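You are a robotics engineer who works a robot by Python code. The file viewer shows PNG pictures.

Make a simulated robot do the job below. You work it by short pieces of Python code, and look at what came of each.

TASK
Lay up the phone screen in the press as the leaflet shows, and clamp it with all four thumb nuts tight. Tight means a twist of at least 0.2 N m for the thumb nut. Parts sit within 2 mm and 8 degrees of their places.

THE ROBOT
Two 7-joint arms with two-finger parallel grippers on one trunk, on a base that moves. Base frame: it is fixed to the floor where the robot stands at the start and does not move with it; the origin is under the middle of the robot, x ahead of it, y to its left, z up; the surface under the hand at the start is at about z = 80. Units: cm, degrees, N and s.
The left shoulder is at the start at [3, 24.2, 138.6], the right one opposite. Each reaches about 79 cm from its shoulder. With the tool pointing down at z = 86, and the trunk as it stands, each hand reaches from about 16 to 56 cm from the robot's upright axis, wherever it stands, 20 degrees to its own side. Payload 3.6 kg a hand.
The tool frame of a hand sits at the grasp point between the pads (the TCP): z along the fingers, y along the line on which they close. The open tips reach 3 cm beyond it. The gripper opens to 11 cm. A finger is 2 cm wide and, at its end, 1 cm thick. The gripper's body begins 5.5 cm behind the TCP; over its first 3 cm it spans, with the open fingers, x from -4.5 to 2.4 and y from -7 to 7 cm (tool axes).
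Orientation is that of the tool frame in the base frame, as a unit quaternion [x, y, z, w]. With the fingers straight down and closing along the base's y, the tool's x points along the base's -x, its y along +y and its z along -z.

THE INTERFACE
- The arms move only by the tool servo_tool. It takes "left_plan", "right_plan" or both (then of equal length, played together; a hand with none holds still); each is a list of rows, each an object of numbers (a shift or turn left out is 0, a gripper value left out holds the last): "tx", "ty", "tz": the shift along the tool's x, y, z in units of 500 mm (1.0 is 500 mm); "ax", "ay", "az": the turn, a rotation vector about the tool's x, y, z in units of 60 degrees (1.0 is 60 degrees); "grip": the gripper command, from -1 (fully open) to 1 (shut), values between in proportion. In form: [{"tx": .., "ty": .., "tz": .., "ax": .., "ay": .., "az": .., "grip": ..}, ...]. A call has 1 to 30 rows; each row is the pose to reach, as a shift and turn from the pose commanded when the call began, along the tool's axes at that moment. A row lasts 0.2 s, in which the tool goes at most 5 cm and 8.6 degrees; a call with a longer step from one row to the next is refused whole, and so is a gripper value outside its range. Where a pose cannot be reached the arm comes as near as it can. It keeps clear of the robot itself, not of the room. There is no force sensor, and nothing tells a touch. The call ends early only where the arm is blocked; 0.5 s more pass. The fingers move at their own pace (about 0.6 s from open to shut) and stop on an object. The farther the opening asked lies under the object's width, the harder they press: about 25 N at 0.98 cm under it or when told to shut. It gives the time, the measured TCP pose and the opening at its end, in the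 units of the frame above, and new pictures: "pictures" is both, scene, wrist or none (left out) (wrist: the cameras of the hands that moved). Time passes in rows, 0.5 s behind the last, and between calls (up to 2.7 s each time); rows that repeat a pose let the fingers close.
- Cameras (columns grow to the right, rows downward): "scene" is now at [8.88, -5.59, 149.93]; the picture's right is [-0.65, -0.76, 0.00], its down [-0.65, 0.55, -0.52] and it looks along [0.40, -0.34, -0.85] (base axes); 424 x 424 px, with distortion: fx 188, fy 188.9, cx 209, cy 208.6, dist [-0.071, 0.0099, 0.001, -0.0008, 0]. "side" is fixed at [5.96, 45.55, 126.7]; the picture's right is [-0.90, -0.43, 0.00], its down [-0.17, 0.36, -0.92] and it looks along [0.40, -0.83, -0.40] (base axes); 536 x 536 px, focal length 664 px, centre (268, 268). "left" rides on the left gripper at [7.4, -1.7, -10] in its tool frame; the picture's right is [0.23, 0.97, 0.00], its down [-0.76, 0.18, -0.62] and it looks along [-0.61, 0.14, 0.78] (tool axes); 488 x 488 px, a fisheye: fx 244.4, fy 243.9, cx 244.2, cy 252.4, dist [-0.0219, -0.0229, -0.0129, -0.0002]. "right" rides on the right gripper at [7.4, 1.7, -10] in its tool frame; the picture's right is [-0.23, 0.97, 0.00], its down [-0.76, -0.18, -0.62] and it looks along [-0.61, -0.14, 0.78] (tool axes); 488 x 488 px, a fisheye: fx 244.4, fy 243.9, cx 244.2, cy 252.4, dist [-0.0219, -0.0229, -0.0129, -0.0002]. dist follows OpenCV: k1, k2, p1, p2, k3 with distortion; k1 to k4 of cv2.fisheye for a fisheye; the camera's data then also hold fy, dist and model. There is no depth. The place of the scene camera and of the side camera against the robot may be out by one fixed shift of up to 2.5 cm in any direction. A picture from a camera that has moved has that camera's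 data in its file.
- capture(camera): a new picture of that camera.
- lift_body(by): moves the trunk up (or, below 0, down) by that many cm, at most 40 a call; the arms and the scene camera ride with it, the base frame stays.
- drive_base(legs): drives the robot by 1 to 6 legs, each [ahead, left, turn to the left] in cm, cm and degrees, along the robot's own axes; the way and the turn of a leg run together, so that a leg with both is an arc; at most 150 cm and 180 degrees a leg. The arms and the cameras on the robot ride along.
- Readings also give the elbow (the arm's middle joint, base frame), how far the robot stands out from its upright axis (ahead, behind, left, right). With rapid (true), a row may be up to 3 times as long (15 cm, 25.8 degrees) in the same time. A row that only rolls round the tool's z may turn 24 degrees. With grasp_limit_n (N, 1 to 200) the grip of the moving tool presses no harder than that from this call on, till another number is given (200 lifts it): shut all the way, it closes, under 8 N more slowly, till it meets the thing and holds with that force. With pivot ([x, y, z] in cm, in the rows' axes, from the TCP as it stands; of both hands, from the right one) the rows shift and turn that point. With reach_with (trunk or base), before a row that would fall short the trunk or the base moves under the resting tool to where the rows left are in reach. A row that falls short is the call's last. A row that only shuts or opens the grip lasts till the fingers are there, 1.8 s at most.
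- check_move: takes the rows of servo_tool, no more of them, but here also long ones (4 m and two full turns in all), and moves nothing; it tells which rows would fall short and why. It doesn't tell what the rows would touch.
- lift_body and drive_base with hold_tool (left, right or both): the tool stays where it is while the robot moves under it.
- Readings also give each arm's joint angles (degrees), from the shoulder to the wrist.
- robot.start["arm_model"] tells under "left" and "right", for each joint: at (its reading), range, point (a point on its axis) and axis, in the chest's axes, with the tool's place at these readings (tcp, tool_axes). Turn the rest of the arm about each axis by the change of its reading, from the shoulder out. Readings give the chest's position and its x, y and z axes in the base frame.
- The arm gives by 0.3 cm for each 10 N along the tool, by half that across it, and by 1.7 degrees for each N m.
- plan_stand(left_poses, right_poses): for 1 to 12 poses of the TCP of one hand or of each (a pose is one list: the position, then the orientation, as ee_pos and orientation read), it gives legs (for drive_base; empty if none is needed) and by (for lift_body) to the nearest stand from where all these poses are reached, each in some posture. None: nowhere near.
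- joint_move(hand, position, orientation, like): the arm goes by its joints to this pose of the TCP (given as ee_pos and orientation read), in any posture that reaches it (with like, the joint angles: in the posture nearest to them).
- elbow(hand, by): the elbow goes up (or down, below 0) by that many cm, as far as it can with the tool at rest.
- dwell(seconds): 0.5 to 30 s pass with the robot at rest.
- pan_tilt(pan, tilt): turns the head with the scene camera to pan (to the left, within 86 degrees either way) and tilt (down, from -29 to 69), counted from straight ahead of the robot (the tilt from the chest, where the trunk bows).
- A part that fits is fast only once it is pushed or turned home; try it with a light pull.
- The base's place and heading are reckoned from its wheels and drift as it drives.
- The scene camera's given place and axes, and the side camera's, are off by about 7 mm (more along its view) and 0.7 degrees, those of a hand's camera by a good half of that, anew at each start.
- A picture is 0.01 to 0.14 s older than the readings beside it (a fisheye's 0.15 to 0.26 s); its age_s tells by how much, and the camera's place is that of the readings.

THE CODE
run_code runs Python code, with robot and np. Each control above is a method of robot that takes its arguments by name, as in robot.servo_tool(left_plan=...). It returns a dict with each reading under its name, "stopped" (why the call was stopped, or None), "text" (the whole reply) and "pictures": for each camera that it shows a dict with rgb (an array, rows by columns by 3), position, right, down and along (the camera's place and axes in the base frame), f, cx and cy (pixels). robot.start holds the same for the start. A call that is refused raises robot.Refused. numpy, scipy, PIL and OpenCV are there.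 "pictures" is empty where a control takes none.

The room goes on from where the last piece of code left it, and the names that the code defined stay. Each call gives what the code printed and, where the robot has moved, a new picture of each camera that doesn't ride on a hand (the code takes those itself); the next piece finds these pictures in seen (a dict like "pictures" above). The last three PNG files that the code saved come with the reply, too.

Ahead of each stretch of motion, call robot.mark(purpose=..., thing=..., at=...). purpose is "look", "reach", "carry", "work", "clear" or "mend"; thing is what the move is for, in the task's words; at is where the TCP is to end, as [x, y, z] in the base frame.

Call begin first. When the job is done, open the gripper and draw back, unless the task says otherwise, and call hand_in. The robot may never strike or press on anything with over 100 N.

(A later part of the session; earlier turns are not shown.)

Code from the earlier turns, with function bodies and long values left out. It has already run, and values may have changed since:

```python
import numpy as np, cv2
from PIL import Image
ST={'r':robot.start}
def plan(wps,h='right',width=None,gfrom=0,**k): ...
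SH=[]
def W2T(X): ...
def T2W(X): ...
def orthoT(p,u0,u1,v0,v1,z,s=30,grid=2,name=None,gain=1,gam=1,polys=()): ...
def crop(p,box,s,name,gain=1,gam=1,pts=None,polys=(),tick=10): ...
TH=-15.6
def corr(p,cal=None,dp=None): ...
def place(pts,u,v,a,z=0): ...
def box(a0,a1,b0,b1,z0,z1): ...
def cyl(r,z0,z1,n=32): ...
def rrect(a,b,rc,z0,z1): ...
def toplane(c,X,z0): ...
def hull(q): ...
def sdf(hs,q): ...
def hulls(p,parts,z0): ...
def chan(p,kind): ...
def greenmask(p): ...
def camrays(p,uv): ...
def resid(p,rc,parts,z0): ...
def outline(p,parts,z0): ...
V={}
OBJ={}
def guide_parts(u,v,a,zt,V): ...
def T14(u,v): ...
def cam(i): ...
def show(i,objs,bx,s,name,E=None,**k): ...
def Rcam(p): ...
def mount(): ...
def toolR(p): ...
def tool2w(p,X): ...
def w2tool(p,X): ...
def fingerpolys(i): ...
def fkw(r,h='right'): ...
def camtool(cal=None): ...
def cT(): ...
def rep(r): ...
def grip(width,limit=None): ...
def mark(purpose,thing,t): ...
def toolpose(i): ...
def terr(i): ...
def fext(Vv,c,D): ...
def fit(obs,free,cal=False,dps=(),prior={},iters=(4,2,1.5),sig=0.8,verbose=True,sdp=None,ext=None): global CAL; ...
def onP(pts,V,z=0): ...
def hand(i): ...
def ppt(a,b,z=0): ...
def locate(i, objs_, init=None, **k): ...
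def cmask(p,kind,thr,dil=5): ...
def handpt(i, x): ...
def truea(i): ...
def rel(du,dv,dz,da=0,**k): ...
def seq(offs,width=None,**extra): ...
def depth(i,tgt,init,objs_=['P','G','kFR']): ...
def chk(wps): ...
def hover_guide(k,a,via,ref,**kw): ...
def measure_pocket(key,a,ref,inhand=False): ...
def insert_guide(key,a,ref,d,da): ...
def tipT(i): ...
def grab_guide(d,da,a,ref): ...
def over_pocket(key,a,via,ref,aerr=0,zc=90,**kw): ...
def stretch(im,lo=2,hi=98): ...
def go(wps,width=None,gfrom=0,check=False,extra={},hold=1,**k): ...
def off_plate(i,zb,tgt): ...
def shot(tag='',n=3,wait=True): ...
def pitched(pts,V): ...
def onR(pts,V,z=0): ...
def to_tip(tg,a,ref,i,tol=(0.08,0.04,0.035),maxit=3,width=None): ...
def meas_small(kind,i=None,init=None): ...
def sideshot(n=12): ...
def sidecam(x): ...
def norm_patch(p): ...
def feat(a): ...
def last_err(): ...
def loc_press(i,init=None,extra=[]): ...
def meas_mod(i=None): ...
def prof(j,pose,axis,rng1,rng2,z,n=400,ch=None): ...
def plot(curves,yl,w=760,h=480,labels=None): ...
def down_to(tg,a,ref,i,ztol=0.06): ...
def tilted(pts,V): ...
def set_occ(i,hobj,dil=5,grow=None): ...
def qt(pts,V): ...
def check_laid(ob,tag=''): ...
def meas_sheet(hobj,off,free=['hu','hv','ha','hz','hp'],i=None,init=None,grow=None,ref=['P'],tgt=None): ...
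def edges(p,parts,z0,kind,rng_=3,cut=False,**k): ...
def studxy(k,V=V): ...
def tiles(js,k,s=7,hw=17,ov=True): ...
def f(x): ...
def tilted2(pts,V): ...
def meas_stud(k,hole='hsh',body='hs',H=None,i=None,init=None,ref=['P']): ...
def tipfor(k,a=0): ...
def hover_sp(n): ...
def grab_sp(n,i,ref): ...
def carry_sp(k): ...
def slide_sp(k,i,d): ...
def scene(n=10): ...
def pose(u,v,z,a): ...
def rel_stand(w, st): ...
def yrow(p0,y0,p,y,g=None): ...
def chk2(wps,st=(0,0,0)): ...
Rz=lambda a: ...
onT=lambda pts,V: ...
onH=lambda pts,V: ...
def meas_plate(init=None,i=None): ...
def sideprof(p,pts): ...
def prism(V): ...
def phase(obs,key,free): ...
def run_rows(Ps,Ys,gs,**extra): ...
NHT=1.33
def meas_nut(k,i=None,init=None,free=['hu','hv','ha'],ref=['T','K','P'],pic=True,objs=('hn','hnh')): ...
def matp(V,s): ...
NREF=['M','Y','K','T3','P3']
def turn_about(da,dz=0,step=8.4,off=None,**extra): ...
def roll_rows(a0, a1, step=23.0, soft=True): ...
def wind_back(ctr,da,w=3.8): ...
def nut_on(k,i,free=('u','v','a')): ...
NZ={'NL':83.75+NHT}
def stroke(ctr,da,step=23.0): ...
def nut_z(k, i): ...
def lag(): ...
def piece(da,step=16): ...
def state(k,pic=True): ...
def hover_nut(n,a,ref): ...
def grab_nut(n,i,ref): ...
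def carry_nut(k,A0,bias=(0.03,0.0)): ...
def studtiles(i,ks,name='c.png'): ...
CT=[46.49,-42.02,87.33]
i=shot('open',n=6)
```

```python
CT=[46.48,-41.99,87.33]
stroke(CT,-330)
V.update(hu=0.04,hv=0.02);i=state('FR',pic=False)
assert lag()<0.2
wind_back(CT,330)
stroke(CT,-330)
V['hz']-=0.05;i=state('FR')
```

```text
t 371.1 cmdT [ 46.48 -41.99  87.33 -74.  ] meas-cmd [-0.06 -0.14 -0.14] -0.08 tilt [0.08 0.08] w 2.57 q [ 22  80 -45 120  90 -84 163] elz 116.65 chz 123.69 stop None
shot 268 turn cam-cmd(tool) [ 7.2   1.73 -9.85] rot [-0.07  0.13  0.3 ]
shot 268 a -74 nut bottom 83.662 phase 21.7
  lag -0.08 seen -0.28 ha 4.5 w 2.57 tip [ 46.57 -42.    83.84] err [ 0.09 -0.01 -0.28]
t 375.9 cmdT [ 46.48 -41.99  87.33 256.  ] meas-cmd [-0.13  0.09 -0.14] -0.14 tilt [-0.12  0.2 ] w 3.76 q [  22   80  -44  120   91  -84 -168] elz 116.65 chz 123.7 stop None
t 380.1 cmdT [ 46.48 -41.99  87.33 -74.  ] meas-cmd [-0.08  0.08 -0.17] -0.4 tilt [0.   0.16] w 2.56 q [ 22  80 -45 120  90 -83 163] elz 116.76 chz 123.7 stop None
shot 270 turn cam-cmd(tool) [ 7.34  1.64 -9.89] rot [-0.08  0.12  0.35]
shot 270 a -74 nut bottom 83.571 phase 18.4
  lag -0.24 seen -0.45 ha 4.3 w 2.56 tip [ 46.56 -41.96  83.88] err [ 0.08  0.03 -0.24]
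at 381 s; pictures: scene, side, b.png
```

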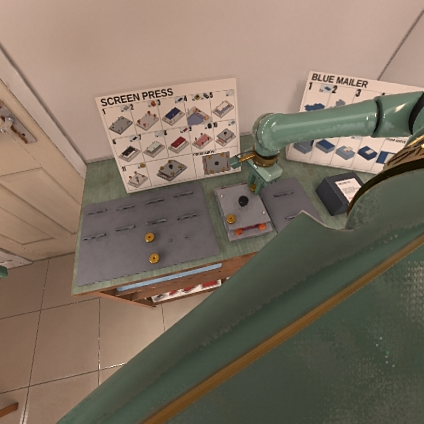

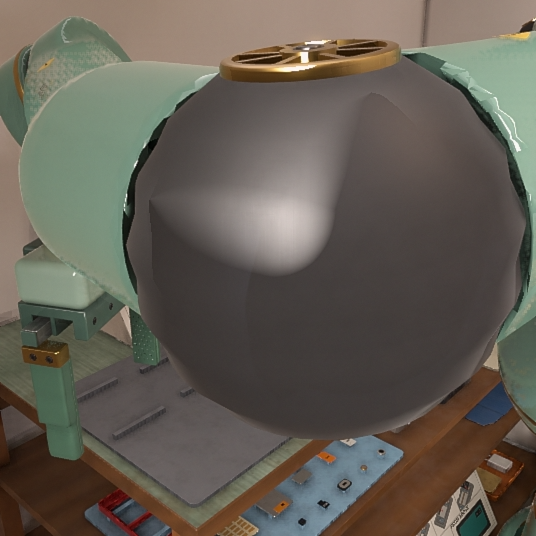

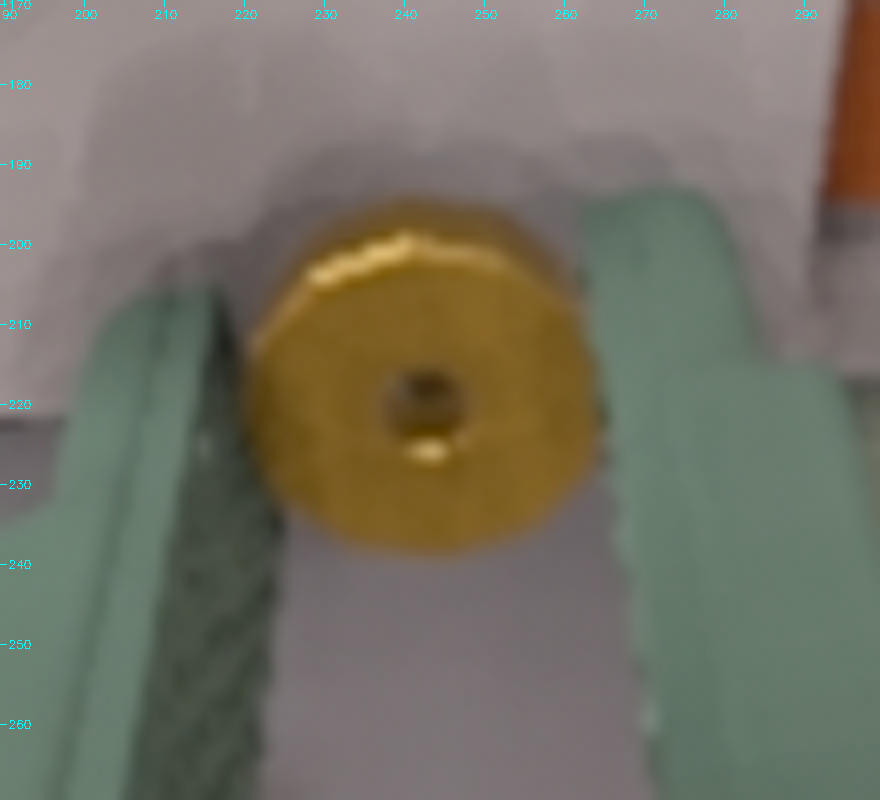

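```python
wind_back(CT,330)
stroke(CT,-330)
V['hz']-=0.05;i=state('FR')
```

```text
t 385.0 cmdT [ 46.48 -41.99  87.33 256.  ] meas-cmd [-0.07 -0.08 -0.01] -0.14 tilt [-0.06  0.1 ] w 3.78 q [  22   80  -45  120   90  -84 -167] elz 117.04 chz 123.7 stop None
t 389.1 cmdT [ 46.48 -41.99  87.33 -74.  ] meas-cmd [ 0.03 -0.01 -0.12] -0.4 tilt [0. 0.] w 2.41 q [ 22  80 -45 120  90 -84 163] elz 116.64 chz 123.7 stop None
shot 272 turn cam-cmd(tool) [ 7.34  1.6  -9.73] rot [-0.07 -0.06  0.27]
shot 272 a -74 nut bottom 83.471 phase 23.1
  lag -0.32 seen -0.4 ha 8.0 w 2.41 tip [ 46.56 -41.98  83.8 ] err [ 0.08  0.01 -0.32]
at 390 s; pictures: scene, side, b.png
```

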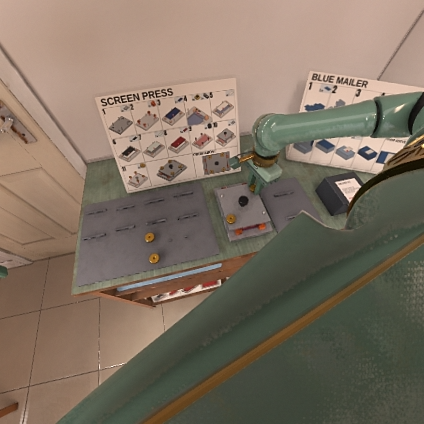

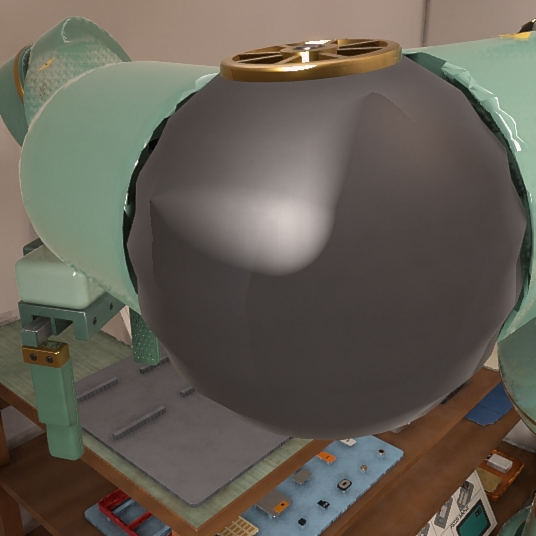

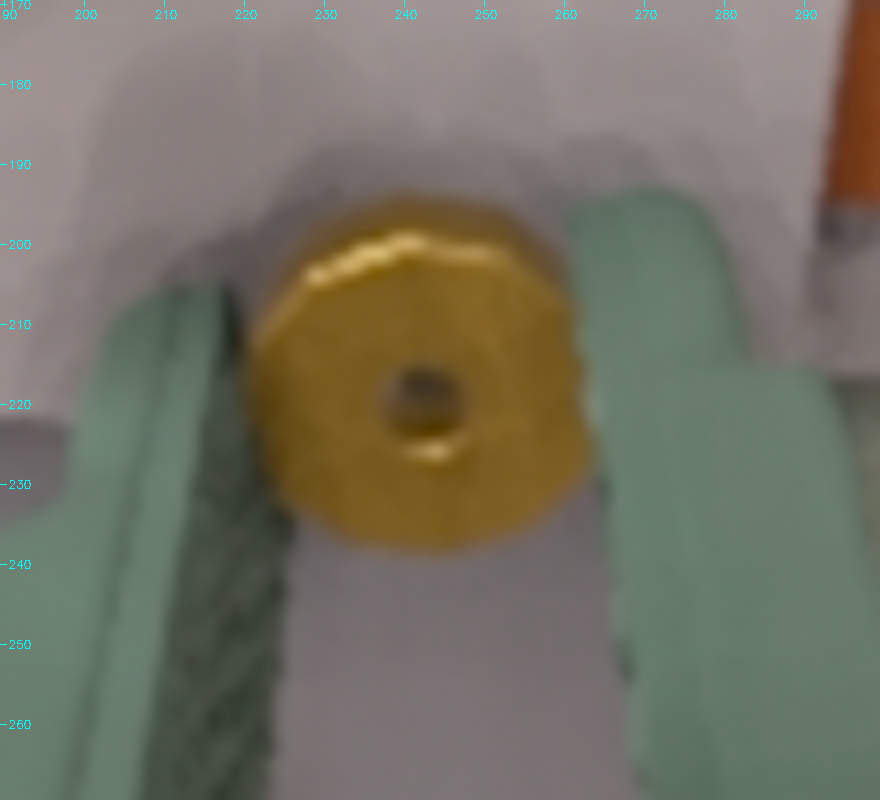

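```python
wind_back(CT,300)
stroke(CT,-160)
i=state('FR',pic=False)
piece(-37);i=state('FR',pic=False)
piece(-37);i=state('FR')
```

```text
t 393.4 cmdT [ 46.48 -41.99  87.33 226.  ] meas-cmd [-0.06  0.11 -0.15] 0.09 tilt [0.05 0.25] w 3.85 q [  22   80  -45  120   90  -83 -137] elz 116.96 chz 123.7 stop None
t 396.0 cmdT [ 46.48 -41.99  87.33  66.  ] meas-cmd [-0.09 -0.11 -0.13] 0.17 tilt [-0.05 -0.15] w 2.59 q [ 22  80 -45 120  90 -84  23] elz 116.86 chz 123.7 stop None
shot 274 turn cam-cmd(tool) [ 7.34  1.88 -9.86] rot [-0.08  0.02 -0.06]
shot 274 a 66 nut bottom 83.43 phase 17.7
  lag 0.17 seen -0.17 ha 11.9 w 2.59 tip [ 46.54 -42.15  83.84] err [ 0.06 -0.16 -0.28]
t 397.5 cmdT [ 46.48 -41.99  87.33  29.  ] meas-cmd [-0.1  -0.07 -0.09] 0.61 tilt [-0.26  0.2 ] w 2.43 q [ 22  80 -45 120  91 -84  59] elz 116.86 chz 123.7 stop None
shot 276 turn cam-cmd(tool) [ 7.49  1.61 -9.93] rot [-0.24  0.27 -0.39]
shot 276 a 29 nut bottom 83.446 phase 7.7
  lag 0.27 seen 0.27 ha 9.9 w 2.42 tip [ 46.48 -42.1   83.89] err [-0.   -0.11 -0.23]
t 399.0 cmdT [ 46.48 -41.99  87.33  -8.  ] meas-cmd [-0.1   0.01 -0.17] -0.05 tilt [-0.27  0.41] w 2.56 q [ 22  80 -45 119  91 -84  96] elz 117.14 chz 123.63 stop None
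shot 278 turn cam-cmd(tool) [ 7.37  1.76 -9.98] rot [-0.24  0.41  0.09]
shot 278 a -8 nut bottom 83.469 phase 3.5
  lag -0.05 seen -0.24 ha 12.1 w 2.53 tip [ 46.53 -41.99  83.94] err [ 0.05 -0.01 -0.18]
at 399 s; pictures: scene, side, b.png
```

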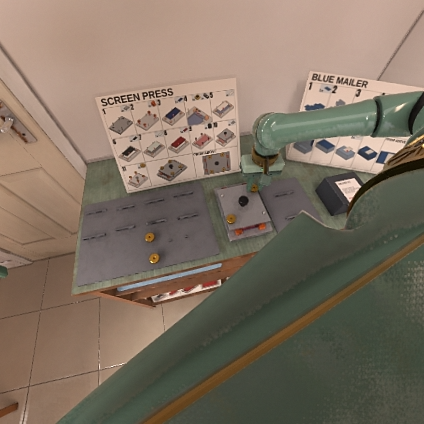

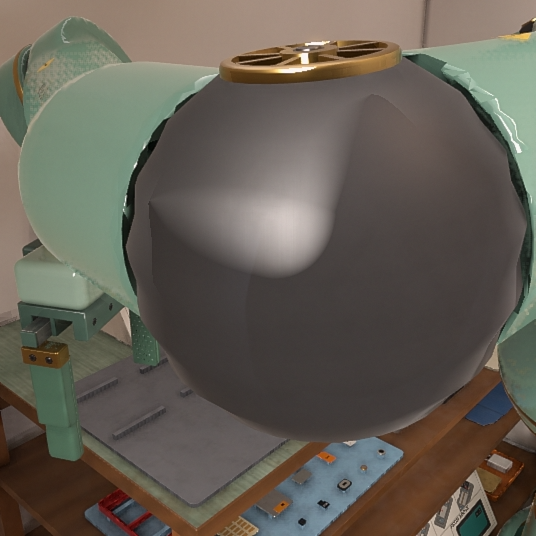

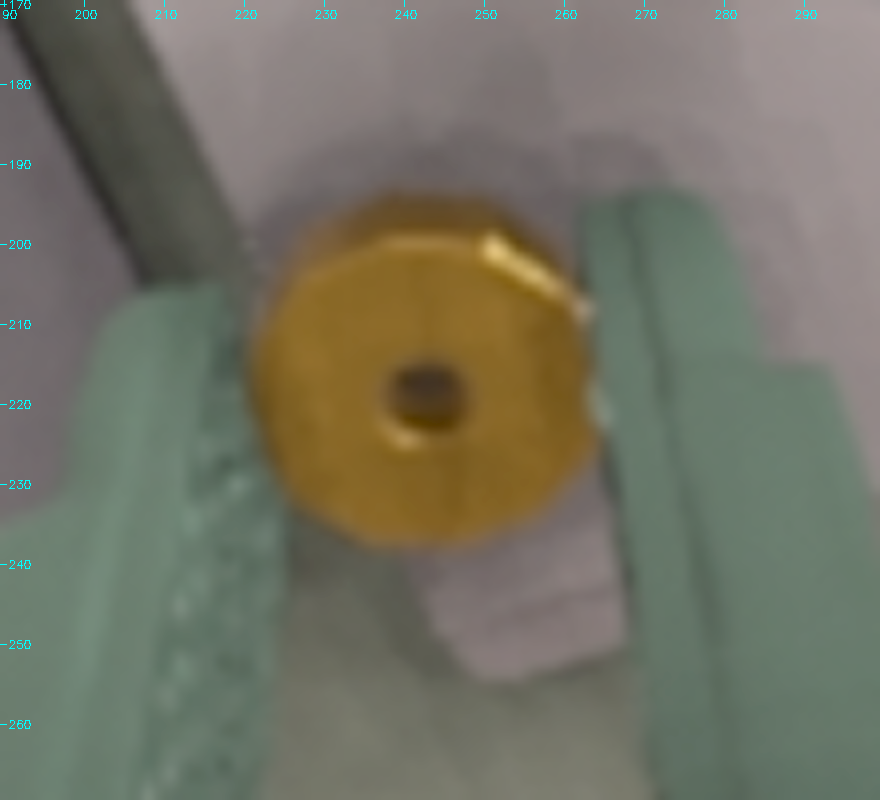

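```python
ims=[]
for i in (272,274,276,278):
    h=i+1
    a=crop(SH[i],(210,185,275,250),6,None,gam=0.7,tick=0)
    ims.append(a)
Image.fromarray(np.hstack(ims)).save('a.png')
for i in (272,274,276,278):
    print(i,SH[i].get('cyaw')-TH,truea(i))
```

```text
272 -74.0 -74.40459811084472
274 65.99999999999997 65.83455102134317
276 28.99999999999997 29.274924755089614
278 -8.00000000000003 -8.242707455862417
at 399 s; pictures: a.png
```

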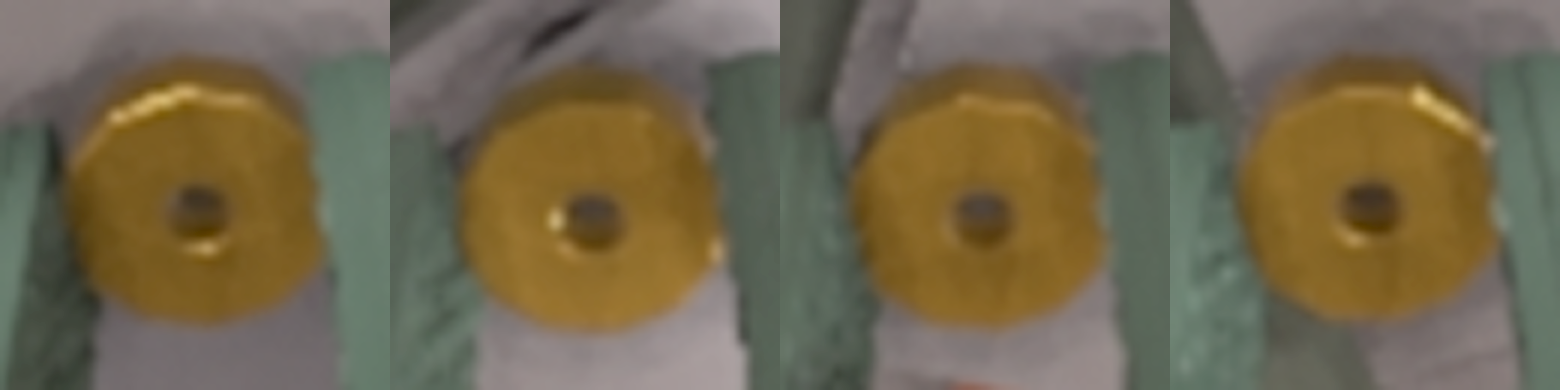

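```python
I=[]
i=shot('turn',n=12);I.append(i)
piece(-15,step=7.5);i=state('FR',pic=False);I.append(shot('turn',n=12))
piece(-15,step=7.5);i=state('FR',pic=False);I.append(shot('turn',n=12))
Image.fromarray(np.hstack([crop(SH[i],(210,185,275,250),8,None,gam=0.7,tick=0) for i in I])).save('a.png')
```

```text
shot 280 turn cam-cmd(tool) [ 7.37  1.76 -9.98] rot [-0.24  0.41  0.09]
t 400.2 cmdT [ 46.48 -41.99  87.33 -23.  ] meas-cmd [-0.11  0.   -0.14] 0.68 tilt [-0.03  0.25] w 2.49 q [ 22  80 -45 120  91 -84 111] elz 116.88 chz 123.63 stop None
shot 281 turn cam-cmd(tool) [ 7.39  1.6  -9.88] rot [-0.16  0.11 -0.38]
shot 281 a -23 nut bottom 83.474 phase 4.1
  lag 0.32 seen 0.28 ha -2.5 w 2.48 tip [ 46.54 -41.98  83.97] err [ 0.06  0.01 -0.15]
shot 283 turn cam-cmd(tool) [ 7.39  1.6  -9.88] rot [-0.16  0.11 -0.38]
t 401.5 cmdT [ 46.48 -41.99  87.33 -38.  ] meas-cmd [-0.14  0.   -0.12] 0.21 tilt [-0.1   0.05] w 2.59 q [ 22  80 -45 120  90 -84 126] elz 116.88 chz 123.63 stop None
shot 284 turn cam-cmd(tool) [ 7.47  1.47 -9.9 ] rot [-0.14  0.1  -0.23]
shot 284 a -38 nut bottom 83.465 phase 4.1
  lag 0.21 seen 0.08 ha 10.7 w 2.59 tip [ 46.52 -41.95  83.99] err [ 0.04  0.04 -0.13]
shot 286 turn cam-cmd(tool) [ 7.47  1.47 -9.9 ] rot [-0.14  0.1  -0.23]
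at 402 s; pictures: scene, side, a.png
```

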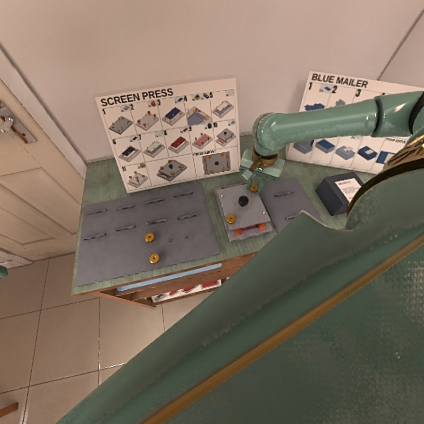

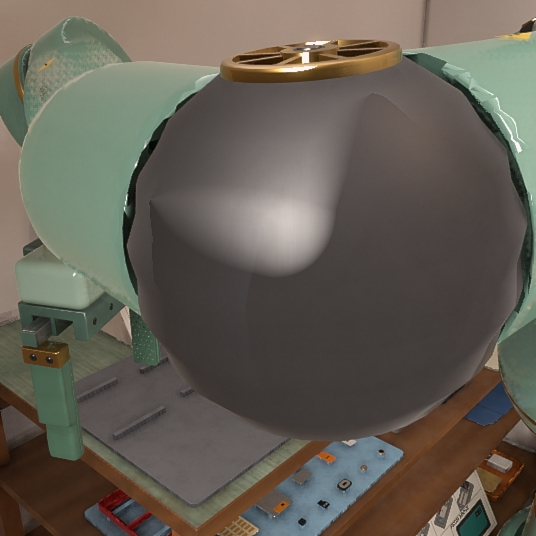

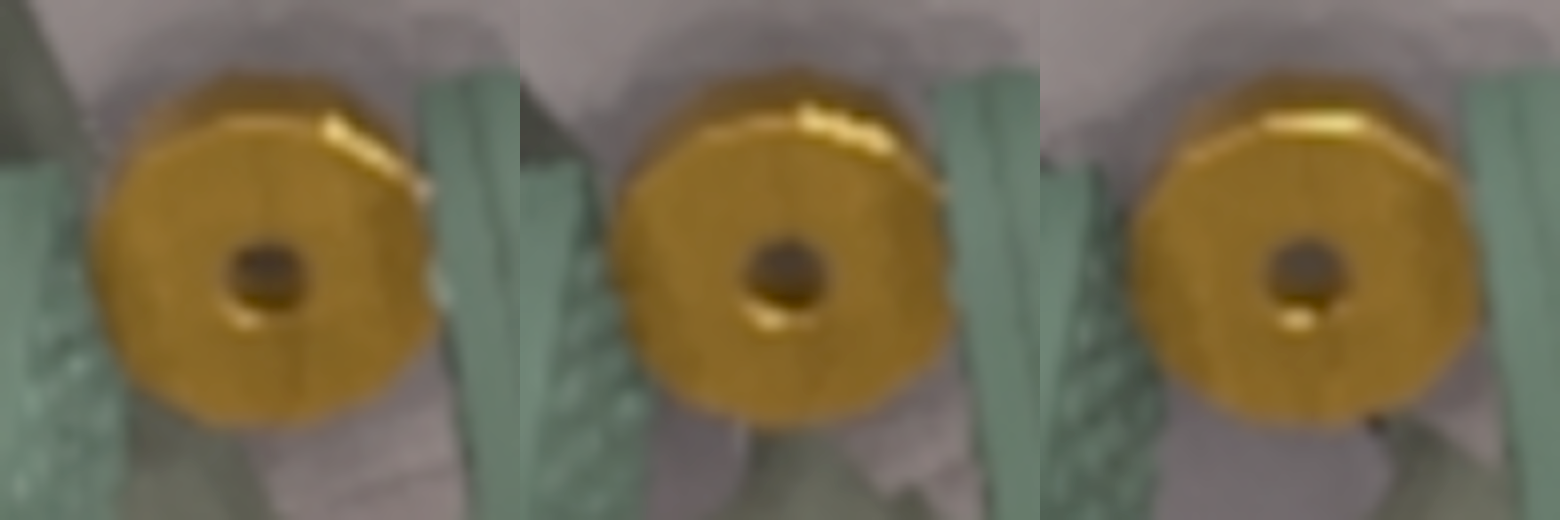

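```python
print([ (k,round(V[k],3)) for k in V if k[0]=='n' and len(k)<=4])
c=cT();u,v=V['n1u'],V['n1v']
print(chk2([[c[0],c[1],91.3,c[3]+10],[u+0.5,v-1.5,91,120],[u,v,85.7,137],[u,v,83.9,137]]))
```

```text
[('nr', np.float64(1.331)), ('nH', 0.02), ('nz', np.float64(81.527)), ('n0u', np.float64(39.172)), ('n0v', np.float64(-6.774)), ('n1u', np.float64(32.506)), ('n1v', np.float64(-7.518)), ('n2u', np.float64(31.894)), ('n2v', np.float64(-15.013)), ('n3u', np.float64(33.275)), ('n3v', np.float64(-20.222)), ('n0a', np.float64(-4.017)), ('n1a', np.float64(-12.6)), ('n2a', np.float64(15.204)), ('n3a', np.float64(-15.901))]
every row is in reach
at 402 s; pictures: scene, side
```

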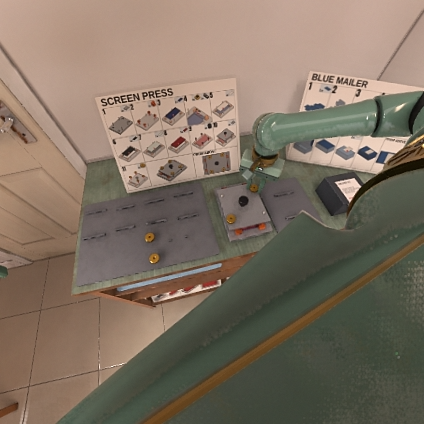

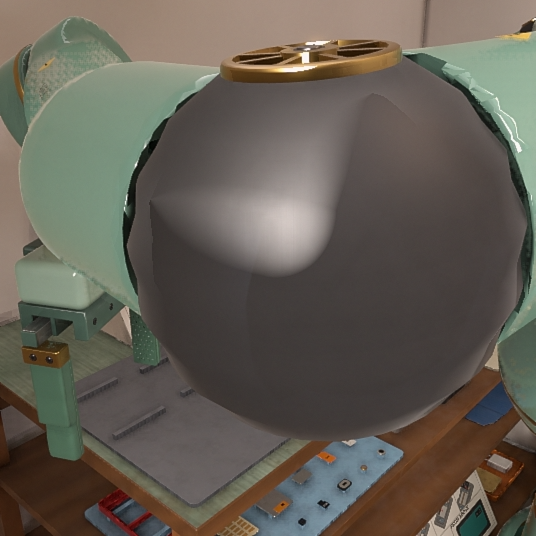

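```python
REF=['Nh1','N1','Nh0','N0','M']
print([r for r in REF if r not in OBJ])
i=hover_nut(1,137.4,REF)
```

```text
[]
t 402.9 cmdT [ 46.48 -41.99  87.33 -38.  ] meas-cmd [-0.12  0.02 -0.17] -0.15 tilt [-0.2  0.1] w 3.9 q [ 22  80 -45 120  90 -84 127] elz 116.75 chz 123.63 stop None
t 408.1 cmdT [ 32.48  -7.5   85.7  137.4 ] meas-cmd [-0.   -0.04 -0.11] -0.05 tilt [-0.37 -0.19] w 4.13 q [  40   13  -65  106   90 -136   11] elz 98.52 chz 123.67 stop None
shot 287 n1 hover cam-cmd(tool) [ 7.37  1.71 -9.97] rot [-0.32 -0.18  0.01]
dp 287 [ 0.16 -0.12  0.02  0.09 -0.14 -0.13] true-cmd [ 0.1  -0.01 -0.2   0.08  0.28  0.01]
res 287Nh1:33/0.18 287N1:78/0.30 287Nh0:33/0.29 287N0:79/0.16 287M:129/0.22
[32.58 -7.5  82.29] 137.4133433782206
at 409 s; pictures: scene, side, a.png
```

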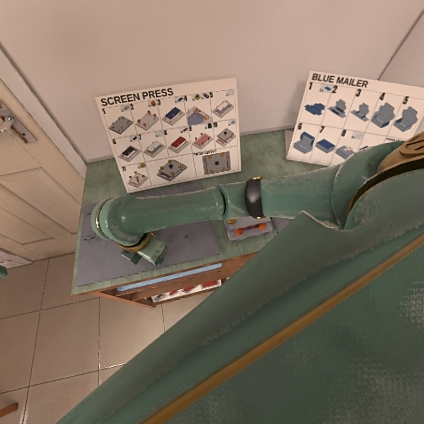

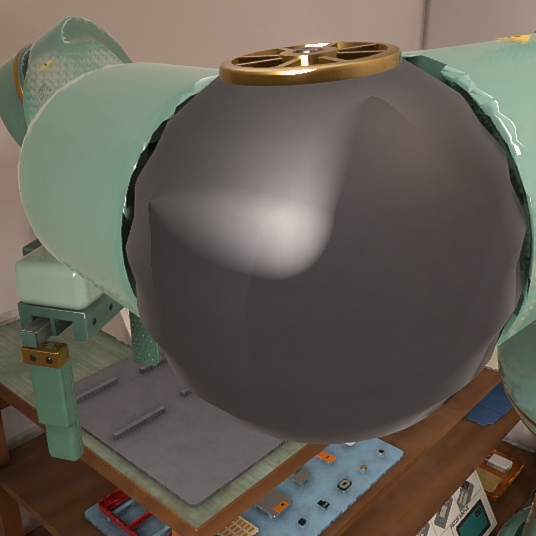

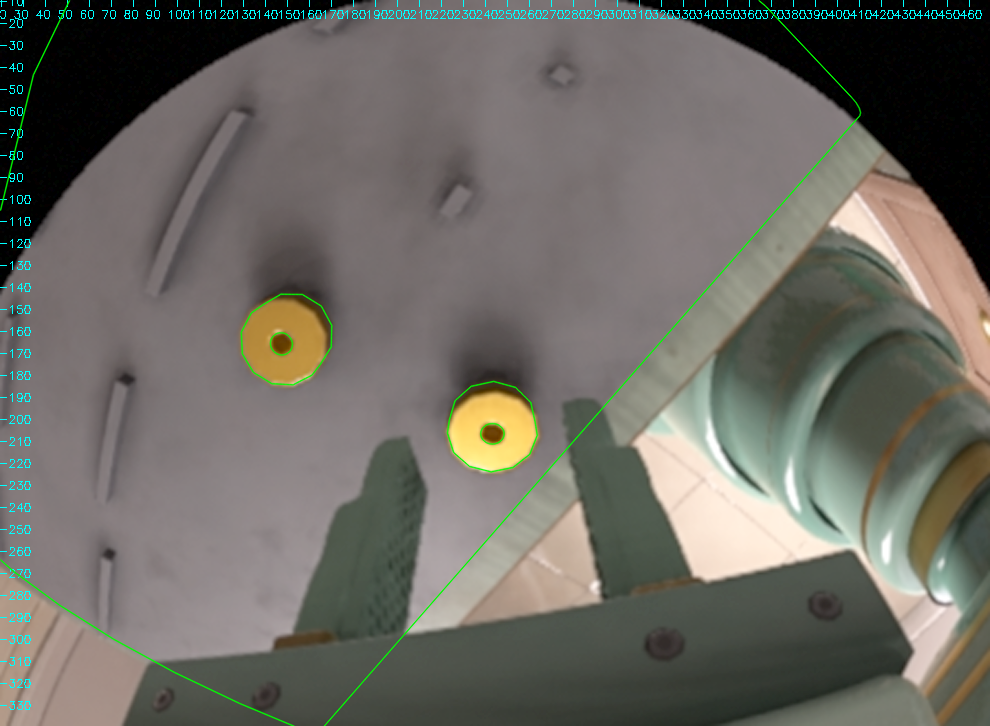

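```python
i=grab_nut(1,i,REF)
c=cT();t=tipfor('FL',260)
print(chk2([[c[0],c[1],90,c[3]+10],[t[0],t[1],90.6,245],[t[0],t[1],87.3,260]]+[[t[0],t[1],87.3,260-x] for x in (80,160,240,315)]))
```

```text
t 409.4 cmdT [ 32.45  -7.52  83.96 137.4 ] meas-cmd [ 0.01 -0.01 -0.06] 0.05 tilt [-0.26  0.01] w 4.13 q [  38   13  -64  104   85 -133    7] elz 98.01 chz 123.67 stop None
shot 288 n1 down cam-cmd(tool) [ 7.2   1.69 -9.92] rot [-0.37 -0.12 -0.03]
dp 288 [ 0.24 -0.17 -0.01  0.13 -0.23 -0.07] true-cmd [ 0.05  0.04 -0.2   0.09  0.23  0.02]
tip [32.5  -7.49 80.55] in hand [-0.02  0.02 -2.24]
t 410.5 cmdT [ 32.45  -7.52  83.96 137.4 ] meas-cmd [ 0.03  0.   -0.1 ] 0.05 tilt [-0.26  0.01] w 2.59 q [  38   13  -64  104   84 -133    7] elz 98.01 chz 123.67 stop None
shot 289 n1 gripped cam-cmd(tool) [ 7.2   1.64 -9.87] rot [-0.4  -0.13 -0.03]
hu=0.050(0.01) hv=0.007(0.01) ha=-2.642(1.87)
res 290hn:108/0.35
every row is in reach
at 411 s; pictures: scene, side, b.png
```

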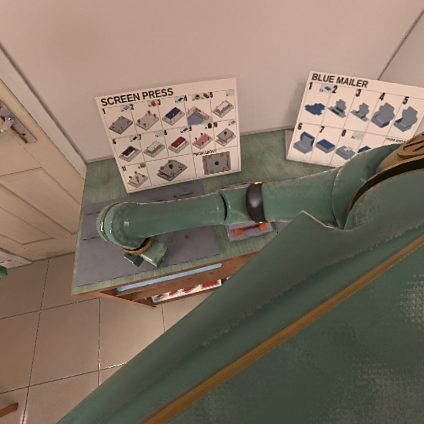

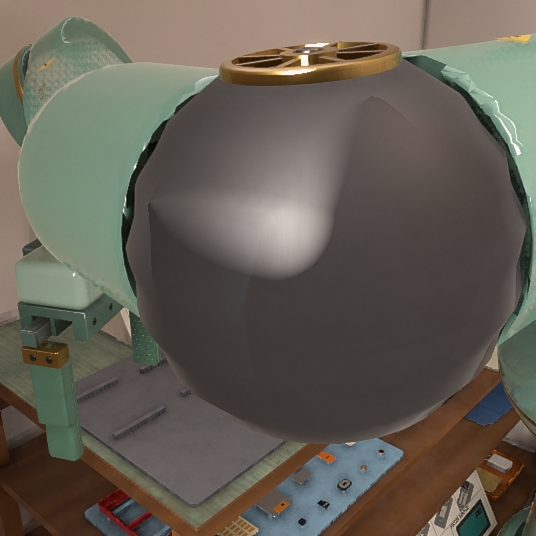

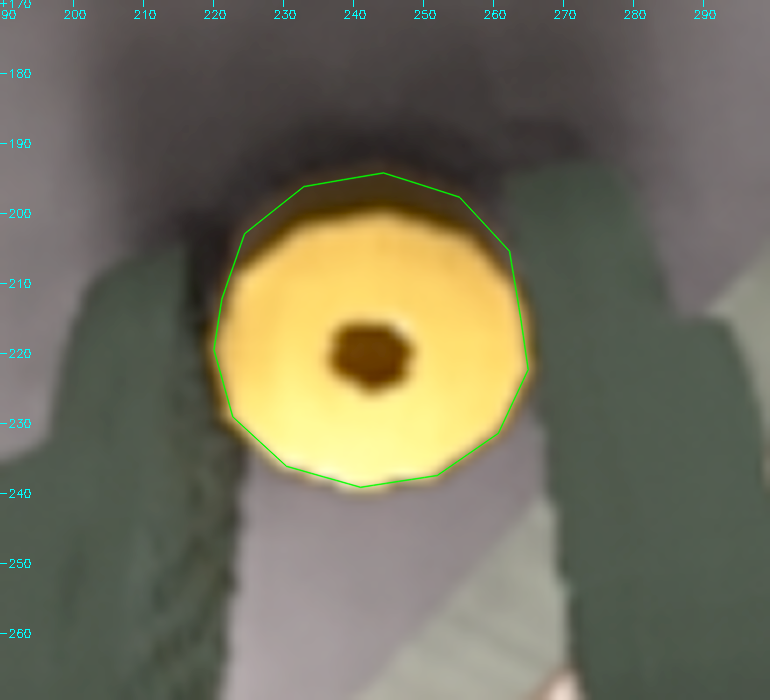

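```python
i,d=carry_nut('FL',260,bias=(-0.05,-0.03))
studtiles(i,['NR','FL','FR','NL']);print(terr(i),V['hu'],V['hv'],V['hz'])
```

```text
every row is in reach
t 414.9 cmdT [ 46.63 -31.29  88.35 260.  ] meas-cmd [-0.07 -0.2  -0.01] -0.39 tilt [-0.12  0.19] w 2.59 q [  18   46  -24  119   97 -131 -149] elz 102.15 chz 123.72 stop None
shot 291 nut FL cam-cmd(tool) [  7.1    1.64 -10.07] rot [-0.01  0.02  0.32]
hu=0.010(0.01) hv=0.009(0.01) ha=-2.672(1.85)
res 292hn:116/0.19
dp 291 [ 0.1   0.04 -0.    0.38  0.06 -0.14] true-cmd [ 0.07 -0.09 -0.13  0.1   0.05 -0.32]
res 291M:89/0.41 291K:12/0.37 291T3:99/0.16 291P3:150/0.32
d [-0.032  0.077] bottom z 84.66 tip [ 46.7  -31.38  85.01] a 259.68
[ 0.07342391 -0.08661345 -0.13037019  0.10365983  0.04531293 -0.32136825] 0.009909829149833679 0.008550809107457414 -2.236387013501278
at 415 s; pictures: scene, side, b.png, a.png
```

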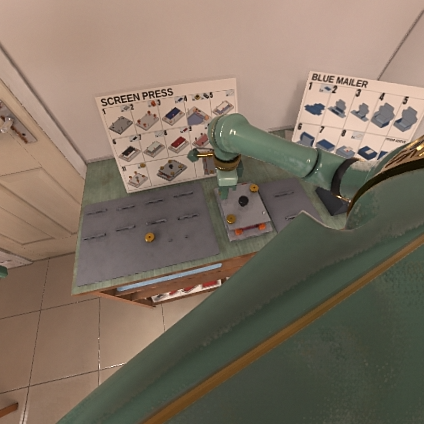

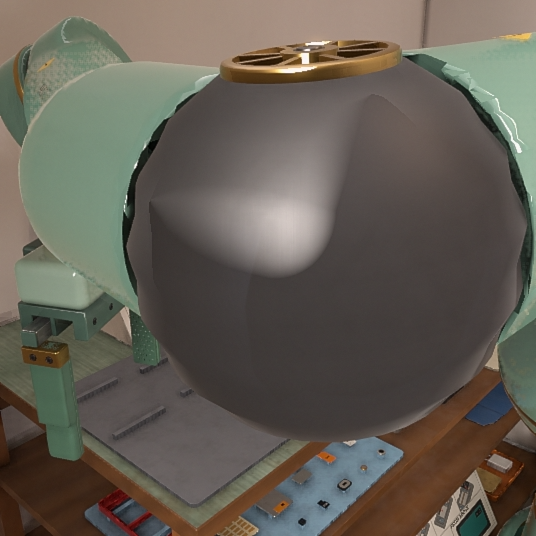

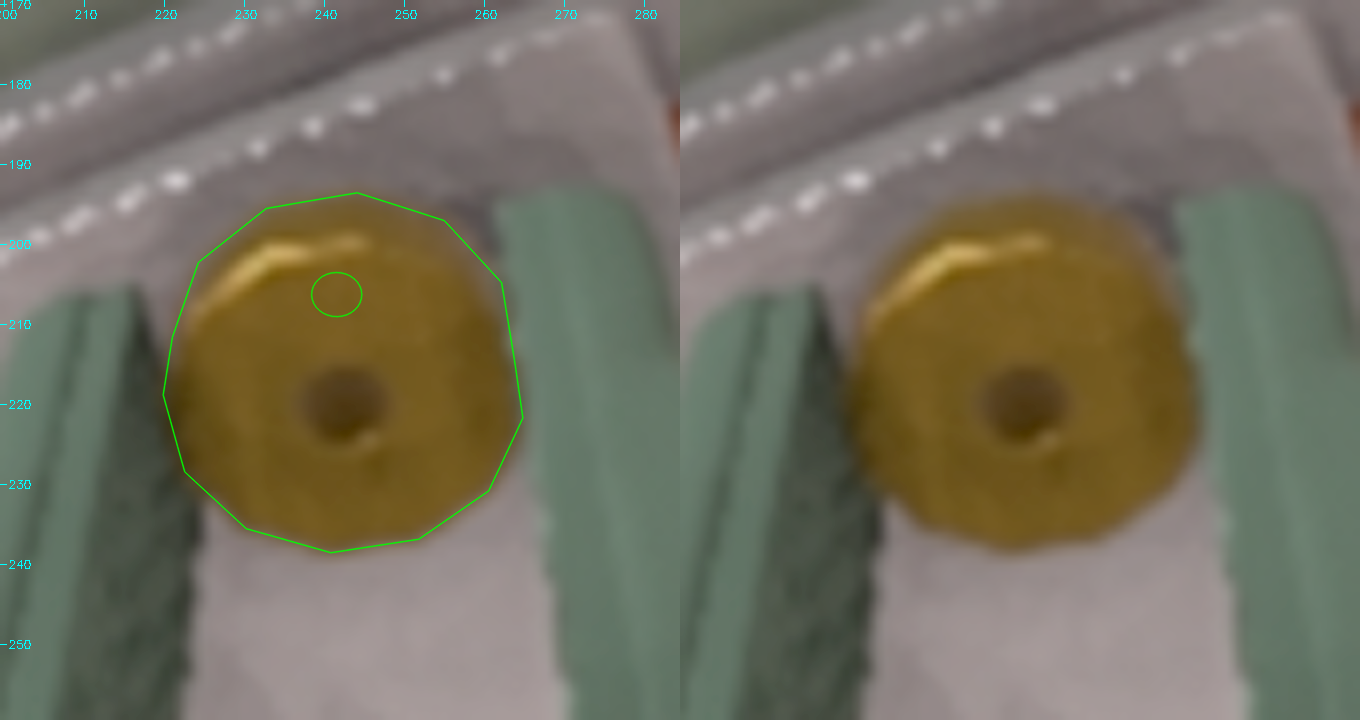

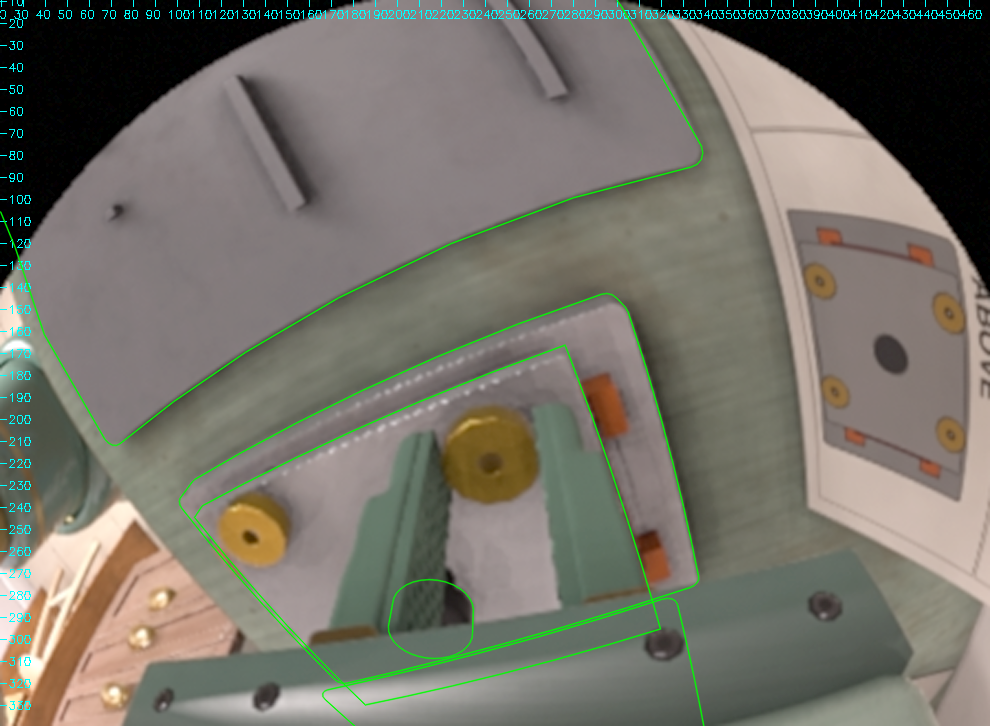

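```python
seq([[-0.03,0.05,-0.12],[-0.03,0.05,-0.35],[-0.03,0.05,-0.62]])
i,d=meas_nut('FL',ref=NREF,objs=('hn',),pic=False)
print(cT(),terr(i),ST['r']['right_width'])
```

```text
t 416.3 cmdT [ 46.6  -31.24  87.73 260.  ] meas-cmd [-0.04 -0.16  0.23] -0.39 tilt [-0.06  0.1 ] w 2.59 q [  18   46  -24  118   96 -131 -149] elz 102.06 chz 123.68 stop None
shot 293 nut FL cam-cmd(tool) [  7.29   1.61 -10.36] rot [0.09 0.08 0.36]
hu=0.009(0.01) hv=0.008(0.01) ha=-2.359(1.80)
res 294hn:120/0.20
dp 293 [ 0.05 -0.04 -0.04  0.4  -0.02 -0.17] true-cmd [ 0.1   0.05  0.13  0.15  0.05 -0.39]
res 293M:92/0.32 293K:9/0.14 293T3:90/0.17 293P3:142/0.36
d [-0.024 -0.108] bottom z 84.3 tip [ 46.69 -31.2   84.65] a 259.61
[ 46.59501211 -31.24430378  87.73254309 260.        ] [ 0.09645241  0.04720381  0.13161396  0.1538138   0.05068932 -0.39421932] 2.59
at 417 s; pictures: scene, side
```

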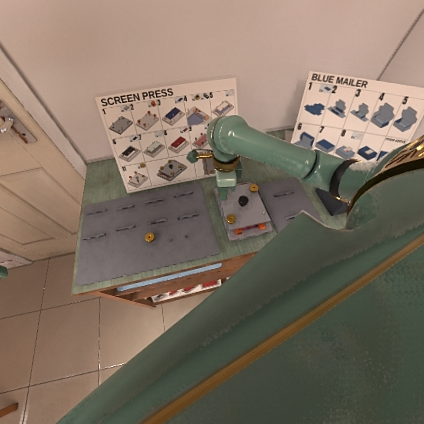

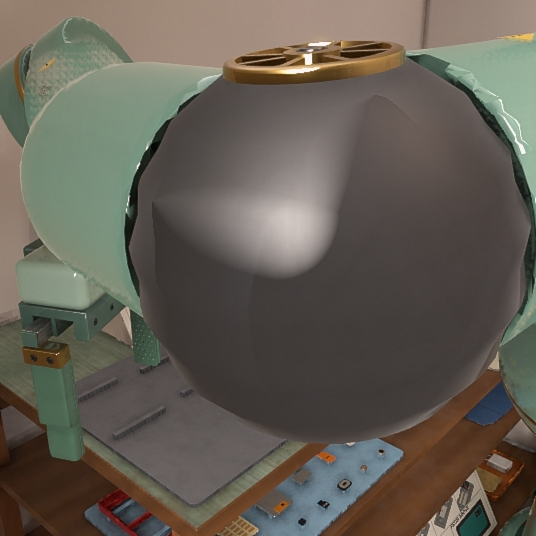

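```python
mark('mend','thumb nut',[46.575,-31.35,87.9])
seq([[-0.01,-0.04,0.15],[-0.025,-0.11,0.2]])
i,d=meas_nut('FL',ref=NREF,objs=('hn',),pic=False)
print(cT(),terr(i),ST['r']['right_width'])
```

```text
t 417.3 cmdT [ 46.57 -31.35  87.93 260.  ] meas-cmd [-0.01 -0.05  0.03] -0.39 tilt [-0.02  0.26] w 2.59 q [  18   46  -24  118   96 -131 -149] elz 101.78 chz 123.56 stop None
shot 295 nut FL cam-cmd(tool) [  7.43   1.73 -10.18] rot [0.03 0.28 0.33]
hu=0.013(0.01) hv=0.005(0.01) ha=-3.138(1.82)
res 296hn:120/0.22
dp 295 [ 0.05  0.03 -0.03  0.26 -0.03 -0.15] true-cmd [ 0.12  0.16 -0.06  0.32  0.02 -0.36]
res 295M:93/0.37 295K:9/0.23 295T3:88/0.16 295P3:147/0.36
d [-0.023 -0.11 ] bottom z 84.31 tip [ 46.69 -31.19  84.67] a 259.64
[ 46.57001211 -31.35430378  87.93254309 260.        ] [ 0.12307899  0.15990939 -0.05739936  0.3237366   0.02369231 -0.35692075] 2.59
at 418 s; pictures: scene, side
```

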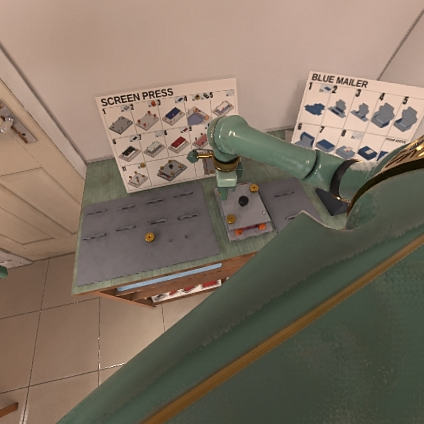

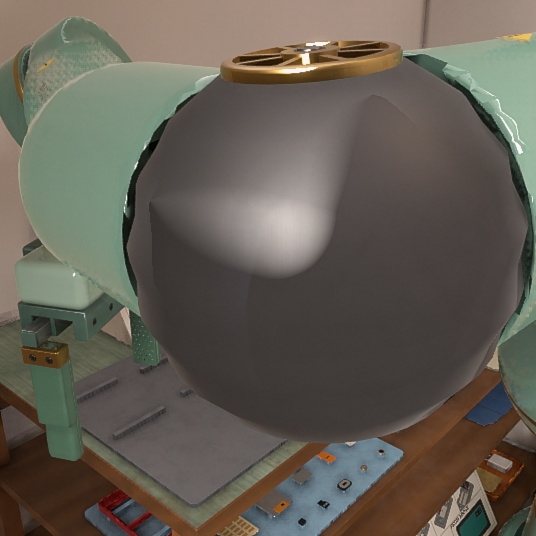

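```python
seq([[-0.01,-0.09,0.06]])
i,d=meas_nut('FL',ref=NREF,objs=('hn',),pic=False)
print(cT(),terr(i),ST['r']['right_width'])
```

```text
t 418.4 cmdT [ 46.56 -31.44  87.99 260.  ] meas-cmd [-0.08 -0.14 -0.25] -0.39 tilt [-0.22  0.13] w 2.59 q [  18   46  -24  118   96 -130 -150] elz 101.93 chz 123.56 stop None
shot 297 nut FL cam-cmd(tool) [ 7.18  1.63 -9.86] rot [0.08 0.03 0.27]
hu=0.014(0.01) hv=0.012(0.01) ha=-3.564(1.83)
res 298hn:118/0.22
dp 297 [ 0.13 -0.01 -0.08  0.41  0.06 -0.1 ] true-cmd [ 0.09  0.02 -0.29  0.17  0.1  -0.35]
res 297M:91/0.40 297K:10/0.26 297T3:102/0.18 297P3:148/0.33
d [0.017 0.128] bottom z 84.13 tip [ 46.65 -31.43  84.49] a 259.65
[ 46.56001211 -31.44430378  87.99254309 260.        ] [ 0.08825928  0.01641829 -0.2916538   0.17091833  0.10144392 -0.35063176] 2.59
at 419 s; pictures: scene, side
```

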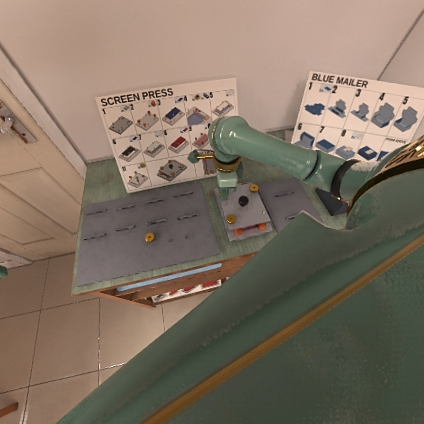

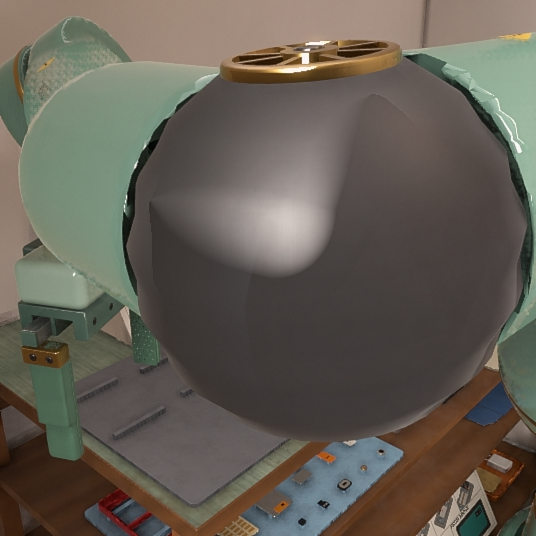

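```python
mark('carry','thumb nut',[46.57,-31.37,87.47])
seq([[0.01,0.05,-0.25],[0.01,0.07,-0.52]])
i,d=meas_nut('FL',ref=NREF,objs=('hn',),pic=False)
print(cT(),terr(i),ST['r']['right_width'])
```

```text
t 419.4 cmdT [ 46.57 -31.37  87.47 260.  ] meas-cmd [-0.05 -0.19 -0.02] -0.39 tilt [-0.06  0.1 ] w 2.64 q [  17   45  -24  118   95 -130 -150] elz 101.8 chz 123.57 stop None
shot 299 nut FL cam-cmd(tool) [  7.31   1.58 -10.12] rot [-0.04  0.    0.31]
hu=0.004(0.01) hv=0.012(0.01) ha=-3.580(1.85)
res 300hn:121/0.24
dp 299 [ 0.08 -0.01 -0.01  0.37 -0.05 -0.17] true-cmd [ 0.07  0.02 -0.1   0.08 -0.03 -0.32]
res 299M:90/0.39 299K:6/0.50 299T3:98/0.18 299P3:147/0.36
d [0.017 0.043] bottom z 83.81 tip [ 46.64 -31.35  84.16] a 259.68
[ 46.57001211 -31.37430378  87.47254309 260.        ] [ 0.07457383  0.02170233 -0.10003967  0.07654423 -0.0292622  -0.32307109] 2.58
at 420 s; pictures: scene, side
```

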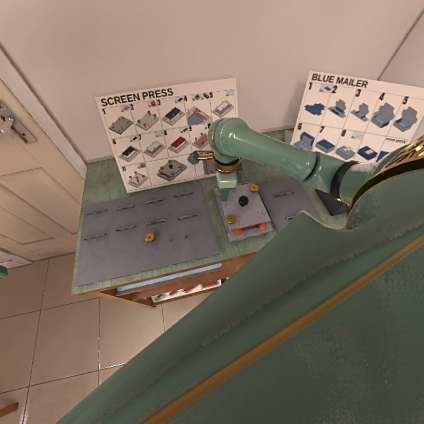

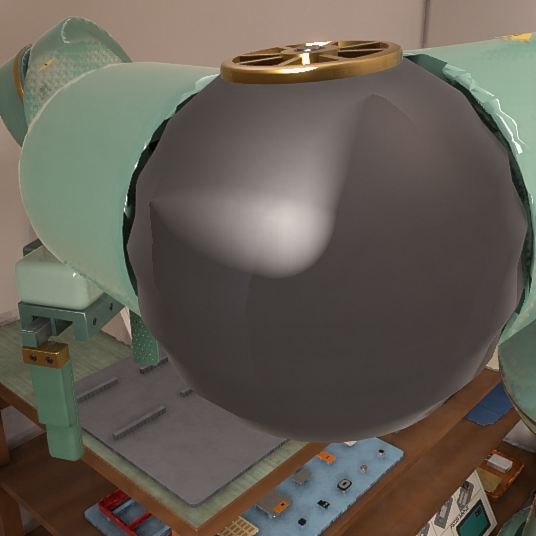

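```python
mark('work','thumb nut',cT())
turn_about(-157,-0.045)
i=state('FL',pic=False)
assert abs(lag())<1.0
turn_about(-156,-0.045)
i=state('FL')
show(i,NREF,(20,10,470,340),2.2,'a.png',gam=0.7)
```

```text
t 424.1 cmdT [ 46.55 -31.3   87.43 103.  ] meas-cmd [-0.  -0.1  0. ] -0.15 tilt [-0.08 -0.08] w 2.58 q [  20   49  -28  118   94 -125    6] elz 102.96 chz 123.53 stop None
shot 301 turn cam-cmd(tool) [  7.35   1.95 -10.04] rot [-0.05 -0.02  0.37]
shot 301 a 103 nut bottom 83.781 phase 11.0
  lag -0.48 seen -0.34 ha -2.5 w 2.58 tip [ 46.69 -31.34  84.13] err [ 0.14 -0.04 -0.09]
t 428.7 cmdT [ 46.57 -31.31  87.38 -53.  ] meas-cmd [ 0.09 -0.14 -0.06] -0.21 tilt [0.16 0.03] w 2.58 q [  23   52  -33  118   94 -120  162] elz 104.51 chz 123.59 stop None
shot 303 turn cam-cmd(tool) [ 7.33  1.74 -9.97] rot [-0.05 -0.19  0.55]
shot 303 a -53 nut bottom 83.815 phase 3.1
  lag -0.62 seen -0.56 ha -2.2 w 2.58 tip [ 46.68 -31.35  84.08] err [ 0.11 -0.04 -0.09]
at 429 s; pictures: scene, side, b.png, a.png
```

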